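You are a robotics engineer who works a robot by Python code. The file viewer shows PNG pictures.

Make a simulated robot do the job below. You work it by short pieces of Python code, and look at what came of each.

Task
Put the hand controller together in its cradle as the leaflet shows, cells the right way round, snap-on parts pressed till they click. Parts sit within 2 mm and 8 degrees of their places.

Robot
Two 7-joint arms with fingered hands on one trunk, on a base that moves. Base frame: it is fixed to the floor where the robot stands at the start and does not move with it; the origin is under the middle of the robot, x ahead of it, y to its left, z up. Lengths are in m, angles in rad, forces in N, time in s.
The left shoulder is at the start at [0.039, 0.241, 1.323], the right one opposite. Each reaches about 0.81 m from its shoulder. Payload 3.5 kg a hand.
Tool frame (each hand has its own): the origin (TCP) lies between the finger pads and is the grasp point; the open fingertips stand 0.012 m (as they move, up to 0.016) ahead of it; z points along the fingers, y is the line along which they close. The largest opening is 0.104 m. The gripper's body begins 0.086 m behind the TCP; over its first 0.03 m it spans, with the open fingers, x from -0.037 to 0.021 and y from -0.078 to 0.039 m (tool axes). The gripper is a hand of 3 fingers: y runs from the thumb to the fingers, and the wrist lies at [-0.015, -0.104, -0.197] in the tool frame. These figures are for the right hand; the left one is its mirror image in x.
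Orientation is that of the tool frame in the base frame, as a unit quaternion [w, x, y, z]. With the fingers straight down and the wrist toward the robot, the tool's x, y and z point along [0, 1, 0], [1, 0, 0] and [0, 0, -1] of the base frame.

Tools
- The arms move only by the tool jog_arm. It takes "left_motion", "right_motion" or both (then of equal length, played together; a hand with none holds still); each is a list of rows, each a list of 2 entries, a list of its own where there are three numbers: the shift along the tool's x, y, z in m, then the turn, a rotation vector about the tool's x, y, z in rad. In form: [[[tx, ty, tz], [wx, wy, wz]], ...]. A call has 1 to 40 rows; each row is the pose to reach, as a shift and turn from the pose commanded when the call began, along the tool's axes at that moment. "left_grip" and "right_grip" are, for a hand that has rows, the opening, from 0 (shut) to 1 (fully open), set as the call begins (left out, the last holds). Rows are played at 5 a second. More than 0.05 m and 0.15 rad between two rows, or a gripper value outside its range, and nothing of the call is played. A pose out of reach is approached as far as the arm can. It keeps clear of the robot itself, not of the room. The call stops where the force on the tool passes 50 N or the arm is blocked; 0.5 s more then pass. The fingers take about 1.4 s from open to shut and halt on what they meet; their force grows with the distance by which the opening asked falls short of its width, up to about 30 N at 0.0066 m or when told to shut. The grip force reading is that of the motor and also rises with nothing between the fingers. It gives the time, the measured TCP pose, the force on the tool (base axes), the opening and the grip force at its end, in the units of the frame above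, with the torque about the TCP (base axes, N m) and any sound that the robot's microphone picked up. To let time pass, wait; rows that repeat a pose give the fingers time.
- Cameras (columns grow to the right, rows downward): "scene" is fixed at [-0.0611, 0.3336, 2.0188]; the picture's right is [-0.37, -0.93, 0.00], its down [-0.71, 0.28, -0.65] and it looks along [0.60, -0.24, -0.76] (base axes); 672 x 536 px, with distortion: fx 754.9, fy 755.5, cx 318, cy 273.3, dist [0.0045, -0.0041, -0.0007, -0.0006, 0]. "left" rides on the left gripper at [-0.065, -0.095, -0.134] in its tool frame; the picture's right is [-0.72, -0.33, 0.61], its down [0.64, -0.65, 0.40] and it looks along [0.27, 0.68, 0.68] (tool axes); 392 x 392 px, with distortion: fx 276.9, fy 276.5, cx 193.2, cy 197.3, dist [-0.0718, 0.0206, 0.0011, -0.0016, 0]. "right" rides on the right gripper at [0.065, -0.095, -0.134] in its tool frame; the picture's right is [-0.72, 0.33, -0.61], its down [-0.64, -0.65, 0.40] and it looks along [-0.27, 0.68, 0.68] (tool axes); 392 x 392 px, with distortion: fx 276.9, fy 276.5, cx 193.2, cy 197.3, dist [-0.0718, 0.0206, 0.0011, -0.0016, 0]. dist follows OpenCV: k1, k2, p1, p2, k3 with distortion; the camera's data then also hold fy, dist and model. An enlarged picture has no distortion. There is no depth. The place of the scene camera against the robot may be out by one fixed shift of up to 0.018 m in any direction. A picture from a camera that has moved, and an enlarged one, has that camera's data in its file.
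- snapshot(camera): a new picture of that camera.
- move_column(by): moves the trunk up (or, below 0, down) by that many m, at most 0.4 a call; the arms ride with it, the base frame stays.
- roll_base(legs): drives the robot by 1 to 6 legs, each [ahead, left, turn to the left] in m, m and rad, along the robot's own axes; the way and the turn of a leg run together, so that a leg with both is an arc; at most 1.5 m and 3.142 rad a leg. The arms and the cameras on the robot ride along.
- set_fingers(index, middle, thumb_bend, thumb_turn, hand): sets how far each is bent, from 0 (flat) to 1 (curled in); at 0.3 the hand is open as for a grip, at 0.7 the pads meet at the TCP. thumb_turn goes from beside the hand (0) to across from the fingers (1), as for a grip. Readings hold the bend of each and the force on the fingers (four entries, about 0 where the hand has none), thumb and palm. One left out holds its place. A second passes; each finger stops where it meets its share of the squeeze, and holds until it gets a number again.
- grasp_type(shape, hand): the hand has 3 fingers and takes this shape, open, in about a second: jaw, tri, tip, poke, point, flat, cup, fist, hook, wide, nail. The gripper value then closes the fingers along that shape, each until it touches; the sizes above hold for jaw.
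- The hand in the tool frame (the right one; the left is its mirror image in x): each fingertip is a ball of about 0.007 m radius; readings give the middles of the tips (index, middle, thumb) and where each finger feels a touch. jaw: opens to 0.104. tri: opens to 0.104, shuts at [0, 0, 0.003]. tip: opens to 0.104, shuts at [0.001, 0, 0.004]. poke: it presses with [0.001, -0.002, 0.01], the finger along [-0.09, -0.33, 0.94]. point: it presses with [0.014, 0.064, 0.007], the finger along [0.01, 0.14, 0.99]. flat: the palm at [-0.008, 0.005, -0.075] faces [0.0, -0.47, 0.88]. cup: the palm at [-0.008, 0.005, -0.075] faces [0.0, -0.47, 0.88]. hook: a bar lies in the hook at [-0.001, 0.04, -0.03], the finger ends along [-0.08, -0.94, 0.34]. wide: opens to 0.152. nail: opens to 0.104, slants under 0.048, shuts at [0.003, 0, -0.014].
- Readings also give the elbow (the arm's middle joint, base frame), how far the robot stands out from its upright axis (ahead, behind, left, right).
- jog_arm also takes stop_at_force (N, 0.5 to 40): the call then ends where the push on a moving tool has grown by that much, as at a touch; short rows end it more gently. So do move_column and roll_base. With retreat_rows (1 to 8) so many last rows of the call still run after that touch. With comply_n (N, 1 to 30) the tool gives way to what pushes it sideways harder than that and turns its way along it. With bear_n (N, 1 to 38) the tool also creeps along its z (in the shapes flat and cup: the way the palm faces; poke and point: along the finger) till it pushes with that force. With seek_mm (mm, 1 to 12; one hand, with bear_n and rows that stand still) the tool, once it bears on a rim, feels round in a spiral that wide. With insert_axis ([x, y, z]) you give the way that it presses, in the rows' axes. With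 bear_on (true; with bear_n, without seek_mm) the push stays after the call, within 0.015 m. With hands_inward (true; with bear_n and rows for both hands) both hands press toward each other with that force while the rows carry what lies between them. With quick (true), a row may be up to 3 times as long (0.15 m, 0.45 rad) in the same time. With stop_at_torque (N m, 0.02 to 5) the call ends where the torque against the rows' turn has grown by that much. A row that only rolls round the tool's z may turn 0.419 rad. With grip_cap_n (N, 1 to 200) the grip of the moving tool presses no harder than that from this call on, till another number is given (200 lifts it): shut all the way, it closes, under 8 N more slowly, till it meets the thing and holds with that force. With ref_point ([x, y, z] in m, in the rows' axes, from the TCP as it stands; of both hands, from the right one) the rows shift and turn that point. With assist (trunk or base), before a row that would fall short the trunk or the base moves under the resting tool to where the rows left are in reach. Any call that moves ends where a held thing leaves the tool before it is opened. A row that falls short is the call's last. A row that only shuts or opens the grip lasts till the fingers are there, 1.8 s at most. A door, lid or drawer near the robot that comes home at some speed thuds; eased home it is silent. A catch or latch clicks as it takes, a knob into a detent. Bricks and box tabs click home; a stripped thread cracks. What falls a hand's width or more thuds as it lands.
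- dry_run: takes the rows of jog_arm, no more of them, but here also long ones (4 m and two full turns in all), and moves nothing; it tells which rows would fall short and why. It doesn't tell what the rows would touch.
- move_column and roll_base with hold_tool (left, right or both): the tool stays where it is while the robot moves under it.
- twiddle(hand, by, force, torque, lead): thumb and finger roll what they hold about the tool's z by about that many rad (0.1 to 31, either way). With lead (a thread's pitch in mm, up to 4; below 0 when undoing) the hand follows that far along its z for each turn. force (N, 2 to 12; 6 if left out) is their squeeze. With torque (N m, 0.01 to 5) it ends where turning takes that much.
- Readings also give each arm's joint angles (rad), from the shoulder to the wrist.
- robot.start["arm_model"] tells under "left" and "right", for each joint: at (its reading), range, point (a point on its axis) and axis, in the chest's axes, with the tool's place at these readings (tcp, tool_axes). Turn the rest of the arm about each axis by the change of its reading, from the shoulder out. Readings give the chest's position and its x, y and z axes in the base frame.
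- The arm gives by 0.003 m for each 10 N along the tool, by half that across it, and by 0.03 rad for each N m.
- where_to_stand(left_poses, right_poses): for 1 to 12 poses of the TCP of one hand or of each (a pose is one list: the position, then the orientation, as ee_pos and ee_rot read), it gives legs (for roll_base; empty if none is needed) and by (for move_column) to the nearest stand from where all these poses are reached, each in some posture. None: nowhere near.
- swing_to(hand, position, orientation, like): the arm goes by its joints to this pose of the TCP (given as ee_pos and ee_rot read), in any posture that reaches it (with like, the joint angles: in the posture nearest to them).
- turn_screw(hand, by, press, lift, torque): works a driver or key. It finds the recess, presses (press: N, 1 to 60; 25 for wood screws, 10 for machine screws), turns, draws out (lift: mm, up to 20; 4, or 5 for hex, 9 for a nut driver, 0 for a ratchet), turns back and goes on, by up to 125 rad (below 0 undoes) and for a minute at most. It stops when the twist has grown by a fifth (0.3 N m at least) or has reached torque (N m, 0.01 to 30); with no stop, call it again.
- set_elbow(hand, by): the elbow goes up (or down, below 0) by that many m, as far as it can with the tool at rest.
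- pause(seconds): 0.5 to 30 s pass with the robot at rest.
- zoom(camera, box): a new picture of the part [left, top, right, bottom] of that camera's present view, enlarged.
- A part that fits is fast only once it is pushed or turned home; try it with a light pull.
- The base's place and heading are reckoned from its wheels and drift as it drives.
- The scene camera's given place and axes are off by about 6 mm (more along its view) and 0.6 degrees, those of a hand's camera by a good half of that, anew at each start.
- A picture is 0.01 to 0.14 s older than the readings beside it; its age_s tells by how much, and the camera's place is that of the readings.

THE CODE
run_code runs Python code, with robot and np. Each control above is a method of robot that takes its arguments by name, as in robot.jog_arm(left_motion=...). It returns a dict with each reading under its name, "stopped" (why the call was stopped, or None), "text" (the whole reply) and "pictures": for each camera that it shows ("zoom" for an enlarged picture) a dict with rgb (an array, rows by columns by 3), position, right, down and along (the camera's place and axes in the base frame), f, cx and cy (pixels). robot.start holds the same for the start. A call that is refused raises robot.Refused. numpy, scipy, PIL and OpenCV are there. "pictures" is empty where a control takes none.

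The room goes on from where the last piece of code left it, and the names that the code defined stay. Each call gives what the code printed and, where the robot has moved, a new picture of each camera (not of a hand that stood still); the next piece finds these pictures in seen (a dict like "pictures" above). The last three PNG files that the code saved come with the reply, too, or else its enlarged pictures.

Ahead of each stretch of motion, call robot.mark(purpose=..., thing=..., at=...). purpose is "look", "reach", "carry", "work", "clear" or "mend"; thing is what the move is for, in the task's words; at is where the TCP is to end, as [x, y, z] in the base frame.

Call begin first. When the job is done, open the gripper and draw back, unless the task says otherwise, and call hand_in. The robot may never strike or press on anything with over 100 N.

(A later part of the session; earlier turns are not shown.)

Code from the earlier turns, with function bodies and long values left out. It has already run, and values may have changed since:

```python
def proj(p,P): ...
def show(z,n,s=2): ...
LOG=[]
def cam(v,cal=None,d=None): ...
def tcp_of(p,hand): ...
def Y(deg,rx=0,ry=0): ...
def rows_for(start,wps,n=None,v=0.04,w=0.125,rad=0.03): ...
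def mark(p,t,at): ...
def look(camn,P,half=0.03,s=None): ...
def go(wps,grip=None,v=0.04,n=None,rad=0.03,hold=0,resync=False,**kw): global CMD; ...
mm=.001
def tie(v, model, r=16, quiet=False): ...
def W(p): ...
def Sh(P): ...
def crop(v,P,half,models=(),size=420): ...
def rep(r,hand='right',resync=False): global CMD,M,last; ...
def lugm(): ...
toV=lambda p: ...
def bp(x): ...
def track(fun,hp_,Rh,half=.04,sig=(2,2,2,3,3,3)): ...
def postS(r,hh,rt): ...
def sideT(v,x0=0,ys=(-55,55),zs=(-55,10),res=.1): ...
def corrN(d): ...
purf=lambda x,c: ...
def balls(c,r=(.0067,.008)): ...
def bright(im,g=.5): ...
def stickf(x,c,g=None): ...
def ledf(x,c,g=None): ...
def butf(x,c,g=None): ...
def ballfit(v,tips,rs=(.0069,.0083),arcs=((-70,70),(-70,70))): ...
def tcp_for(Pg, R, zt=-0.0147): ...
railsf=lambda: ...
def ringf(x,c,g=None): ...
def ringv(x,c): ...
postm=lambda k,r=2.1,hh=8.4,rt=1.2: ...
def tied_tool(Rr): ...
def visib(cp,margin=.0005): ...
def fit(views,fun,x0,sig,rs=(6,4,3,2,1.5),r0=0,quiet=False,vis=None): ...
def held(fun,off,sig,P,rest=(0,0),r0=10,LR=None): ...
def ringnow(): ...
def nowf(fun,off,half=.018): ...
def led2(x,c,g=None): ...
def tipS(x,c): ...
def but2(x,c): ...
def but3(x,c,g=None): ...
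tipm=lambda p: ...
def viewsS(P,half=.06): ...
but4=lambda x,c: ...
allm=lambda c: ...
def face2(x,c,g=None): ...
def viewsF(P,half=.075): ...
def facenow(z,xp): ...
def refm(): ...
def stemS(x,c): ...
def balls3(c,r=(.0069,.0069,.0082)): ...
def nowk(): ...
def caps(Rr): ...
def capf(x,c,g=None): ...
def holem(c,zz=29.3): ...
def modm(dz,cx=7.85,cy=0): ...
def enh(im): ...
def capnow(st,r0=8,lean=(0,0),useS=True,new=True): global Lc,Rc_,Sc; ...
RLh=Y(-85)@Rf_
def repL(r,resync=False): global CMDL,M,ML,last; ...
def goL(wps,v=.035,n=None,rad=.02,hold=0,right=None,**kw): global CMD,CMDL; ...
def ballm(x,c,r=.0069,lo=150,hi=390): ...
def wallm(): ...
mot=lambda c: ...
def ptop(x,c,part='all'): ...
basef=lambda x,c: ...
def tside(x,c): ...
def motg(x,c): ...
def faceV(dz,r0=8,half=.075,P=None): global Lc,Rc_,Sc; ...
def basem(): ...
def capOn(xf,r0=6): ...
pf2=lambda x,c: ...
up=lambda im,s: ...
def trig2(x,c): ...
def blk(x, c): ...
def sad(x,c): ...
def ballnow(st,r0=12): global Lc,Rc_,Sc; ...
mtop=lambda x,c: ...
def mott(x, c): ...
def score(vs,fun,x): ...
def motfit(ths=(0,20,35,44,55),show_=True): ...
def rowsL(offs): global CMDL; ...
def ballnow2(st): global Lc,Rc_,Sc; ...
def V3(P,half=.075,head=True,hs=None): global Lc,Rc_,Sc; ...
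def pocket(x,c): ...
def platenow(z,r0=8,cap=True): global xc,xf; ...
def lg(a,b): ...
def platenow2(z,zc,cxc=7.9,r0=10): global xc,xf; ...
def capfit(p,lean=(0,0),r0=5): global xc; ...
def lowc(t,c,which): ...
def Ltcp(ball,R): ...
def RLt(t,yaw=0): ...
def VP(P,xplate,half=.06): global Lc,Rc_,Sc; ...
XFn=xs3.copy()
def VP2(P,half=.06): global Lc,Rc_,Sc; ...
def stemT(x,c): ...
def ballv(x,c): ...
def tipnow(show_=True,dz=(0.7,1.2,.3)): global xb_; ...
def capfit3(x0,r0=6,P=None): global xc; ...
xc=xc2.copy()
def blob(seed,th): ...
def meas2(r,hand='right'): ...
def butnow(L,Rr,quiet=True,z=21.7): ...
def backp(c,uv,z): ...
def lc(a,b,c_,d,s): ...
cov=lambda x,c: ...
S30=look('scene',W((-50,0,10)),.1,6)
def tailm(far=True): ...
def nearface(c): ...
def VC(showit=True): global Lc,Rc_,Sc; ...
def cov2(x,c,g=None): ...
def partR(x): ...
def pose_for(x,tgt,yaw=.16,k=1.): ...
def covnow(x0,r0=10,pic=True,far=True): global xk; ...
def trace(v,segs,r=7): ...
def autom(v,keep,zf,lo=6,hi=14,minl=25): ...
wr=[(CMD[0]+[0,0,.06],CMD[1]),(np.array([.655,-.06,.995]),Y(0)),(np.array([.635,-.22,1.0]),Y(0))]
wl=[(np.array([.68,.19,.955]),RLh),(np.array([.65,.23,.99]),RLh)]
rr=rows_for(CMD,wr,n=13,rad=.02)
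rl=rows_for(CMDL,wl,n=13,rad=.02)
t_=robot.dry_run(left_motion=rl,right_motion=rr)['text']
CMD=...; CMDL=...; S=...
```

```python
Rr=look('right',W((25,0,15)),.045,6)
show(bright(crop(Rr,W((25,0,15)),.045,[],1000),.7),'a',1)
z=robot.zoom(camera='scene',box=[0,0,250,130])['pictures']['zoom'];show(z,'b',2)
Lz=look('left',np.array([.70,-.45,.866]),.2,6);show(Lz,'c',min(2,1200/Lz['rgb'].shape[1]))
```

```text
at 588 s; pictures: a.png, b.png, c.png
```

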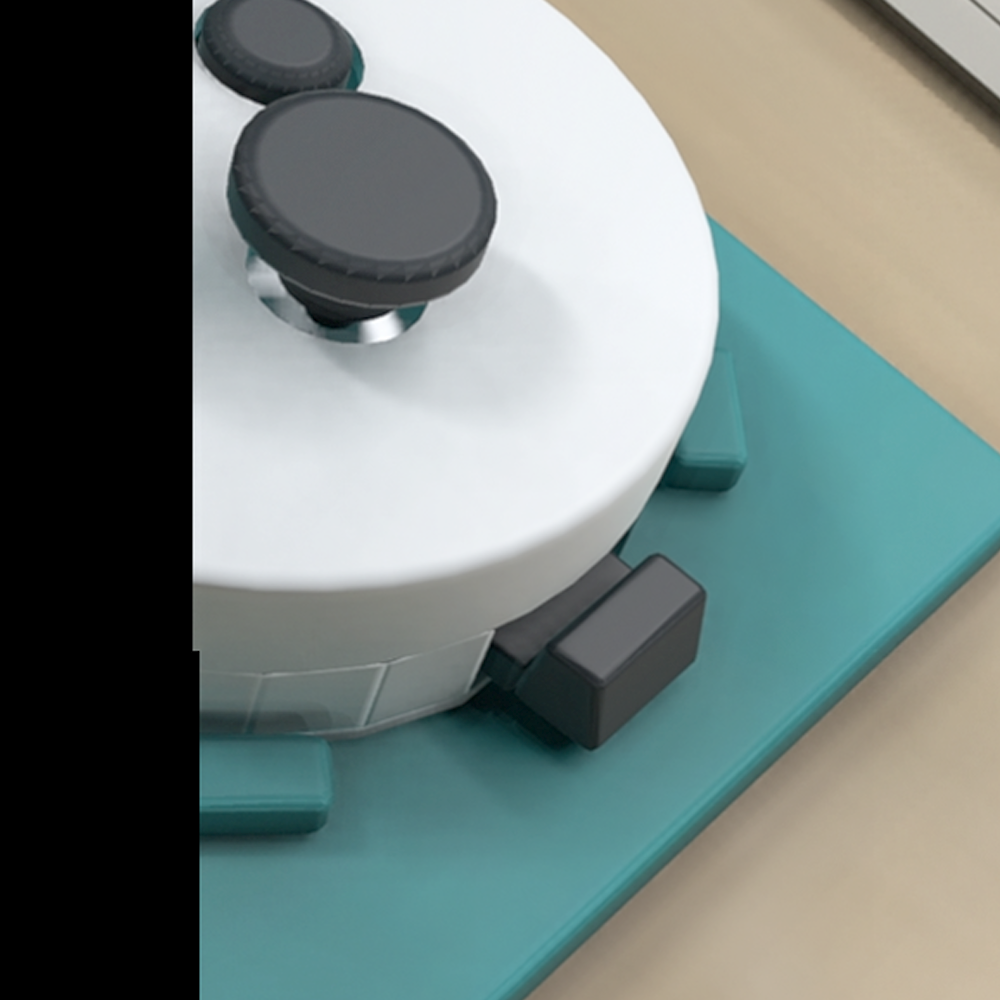

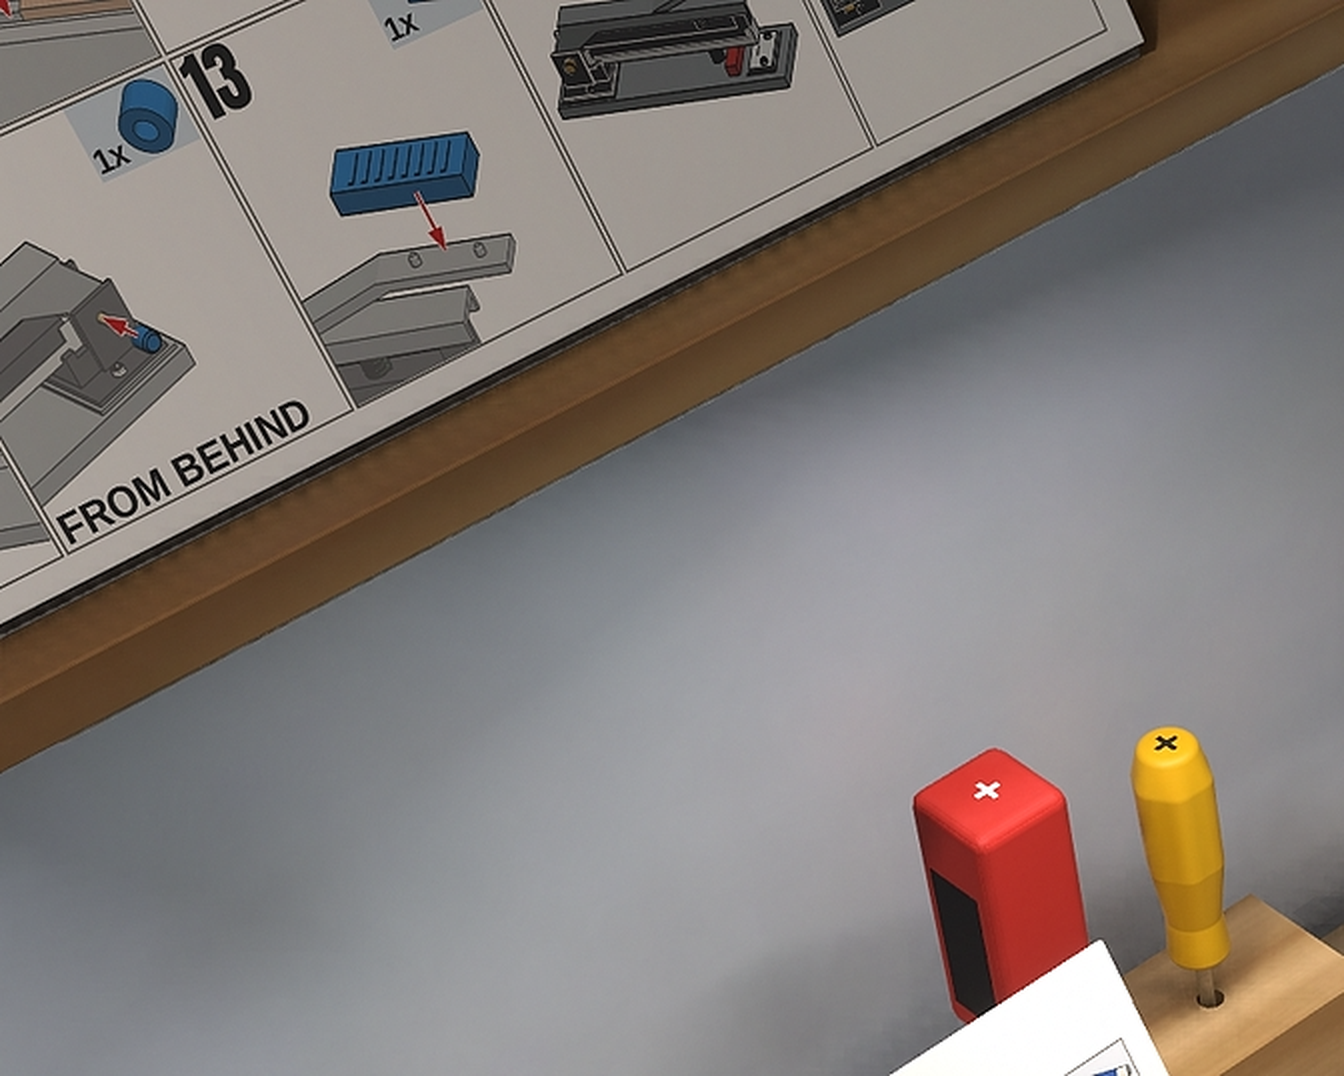

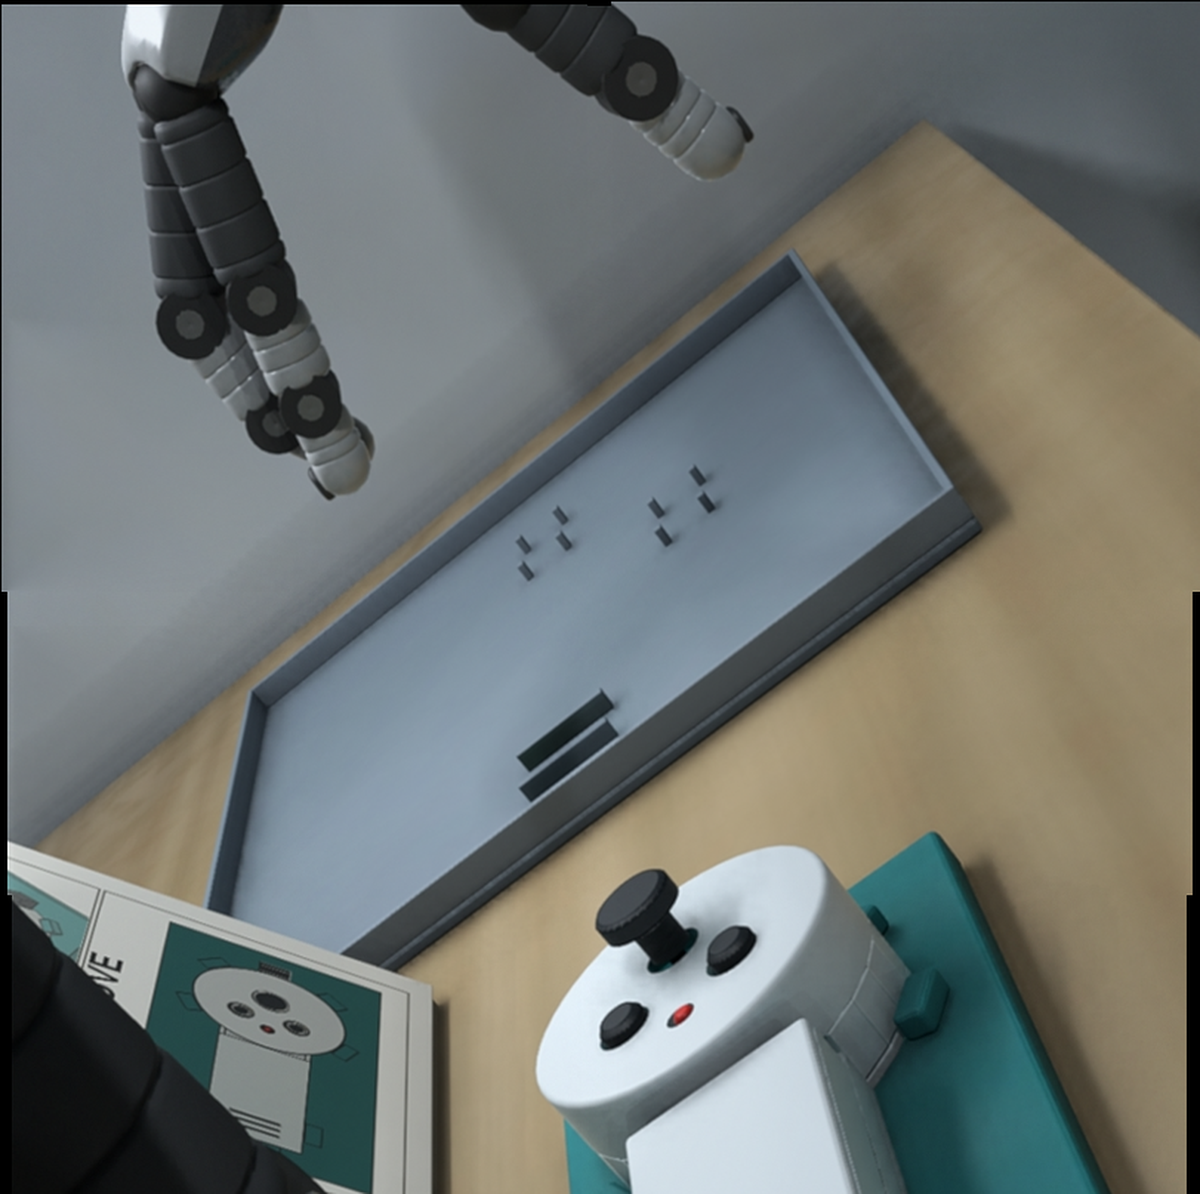

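```python
c0=cam(Rr);P=W((25,0,15));uv=proj(c0,P);w=.045*c0['f']/((P-c0['position'])@c0['along']);s=1000/(2*w)
px=lambda p:(np.array(p)-500)/s+uv
T,R=tcp_of(Rr,'right');Rr['d']=np.r_[M[0]-T,0,0,0];tie(Rr,face2(XFn,cam(Rr)),16);tie(Rr,face2(XFn,cam(Rr)),4)
c=cam(Rr)
for z in (14,16,18):
    q=np.array([Sh(backp(c,px(p),W((0,0,z))[2])) for p in [(658,553),(708,590),(598,685),(548,646)]])
    d=(q[1]-q[2])+(q[0]-q[3]);print(z,q[:,:2].round(1).tolist(),'yaw',np.degrees(np.arctan2(-d[0],d[1])).round(1),'mid',q.mean(0).round(1))
xs=fit([S],cov2,np.r_[W((-78.1,.1,10.4))*1000,.16,0,0],[1.5,1.5,.05,1.5,.05,.05]);print('cover',Sh(xs[:3]*mm).round(2))
xs=fit([S],face2,XFn,[1.5,1.5,.05,2,.05,.05]);print('plate',Sh(xs[:3]*mm).round(2))
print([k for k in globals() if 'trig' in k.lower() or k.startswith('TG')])
```

```text
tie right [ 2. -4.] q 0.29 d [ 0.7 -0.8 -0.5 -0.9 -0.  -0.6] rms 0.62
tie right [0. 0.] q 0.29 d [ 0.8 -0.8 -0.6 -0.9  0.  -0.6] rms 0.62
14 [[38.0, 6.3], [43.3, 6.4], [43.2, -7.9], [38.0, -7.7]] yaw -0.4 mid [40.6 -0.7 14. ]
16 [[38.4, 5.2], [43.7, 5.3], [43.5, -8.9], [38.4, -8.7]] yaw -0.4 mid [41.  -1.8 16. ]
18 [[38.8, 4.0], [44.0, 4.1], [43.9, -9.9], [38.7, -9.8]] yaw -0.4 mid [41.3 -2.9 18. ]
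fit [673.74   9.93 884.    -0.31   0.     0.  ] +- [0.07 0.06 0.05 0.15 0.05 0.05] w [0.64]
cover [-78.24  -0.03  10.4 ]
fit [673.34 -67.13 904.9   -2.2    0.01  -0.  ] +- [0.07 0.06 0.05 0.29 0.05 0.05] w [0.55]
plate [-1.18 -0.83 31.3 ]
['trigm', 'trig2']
at 588 s; pictures: none, as the robot has not moved
```

Request:
hand_in()

```text
Handed in.
```

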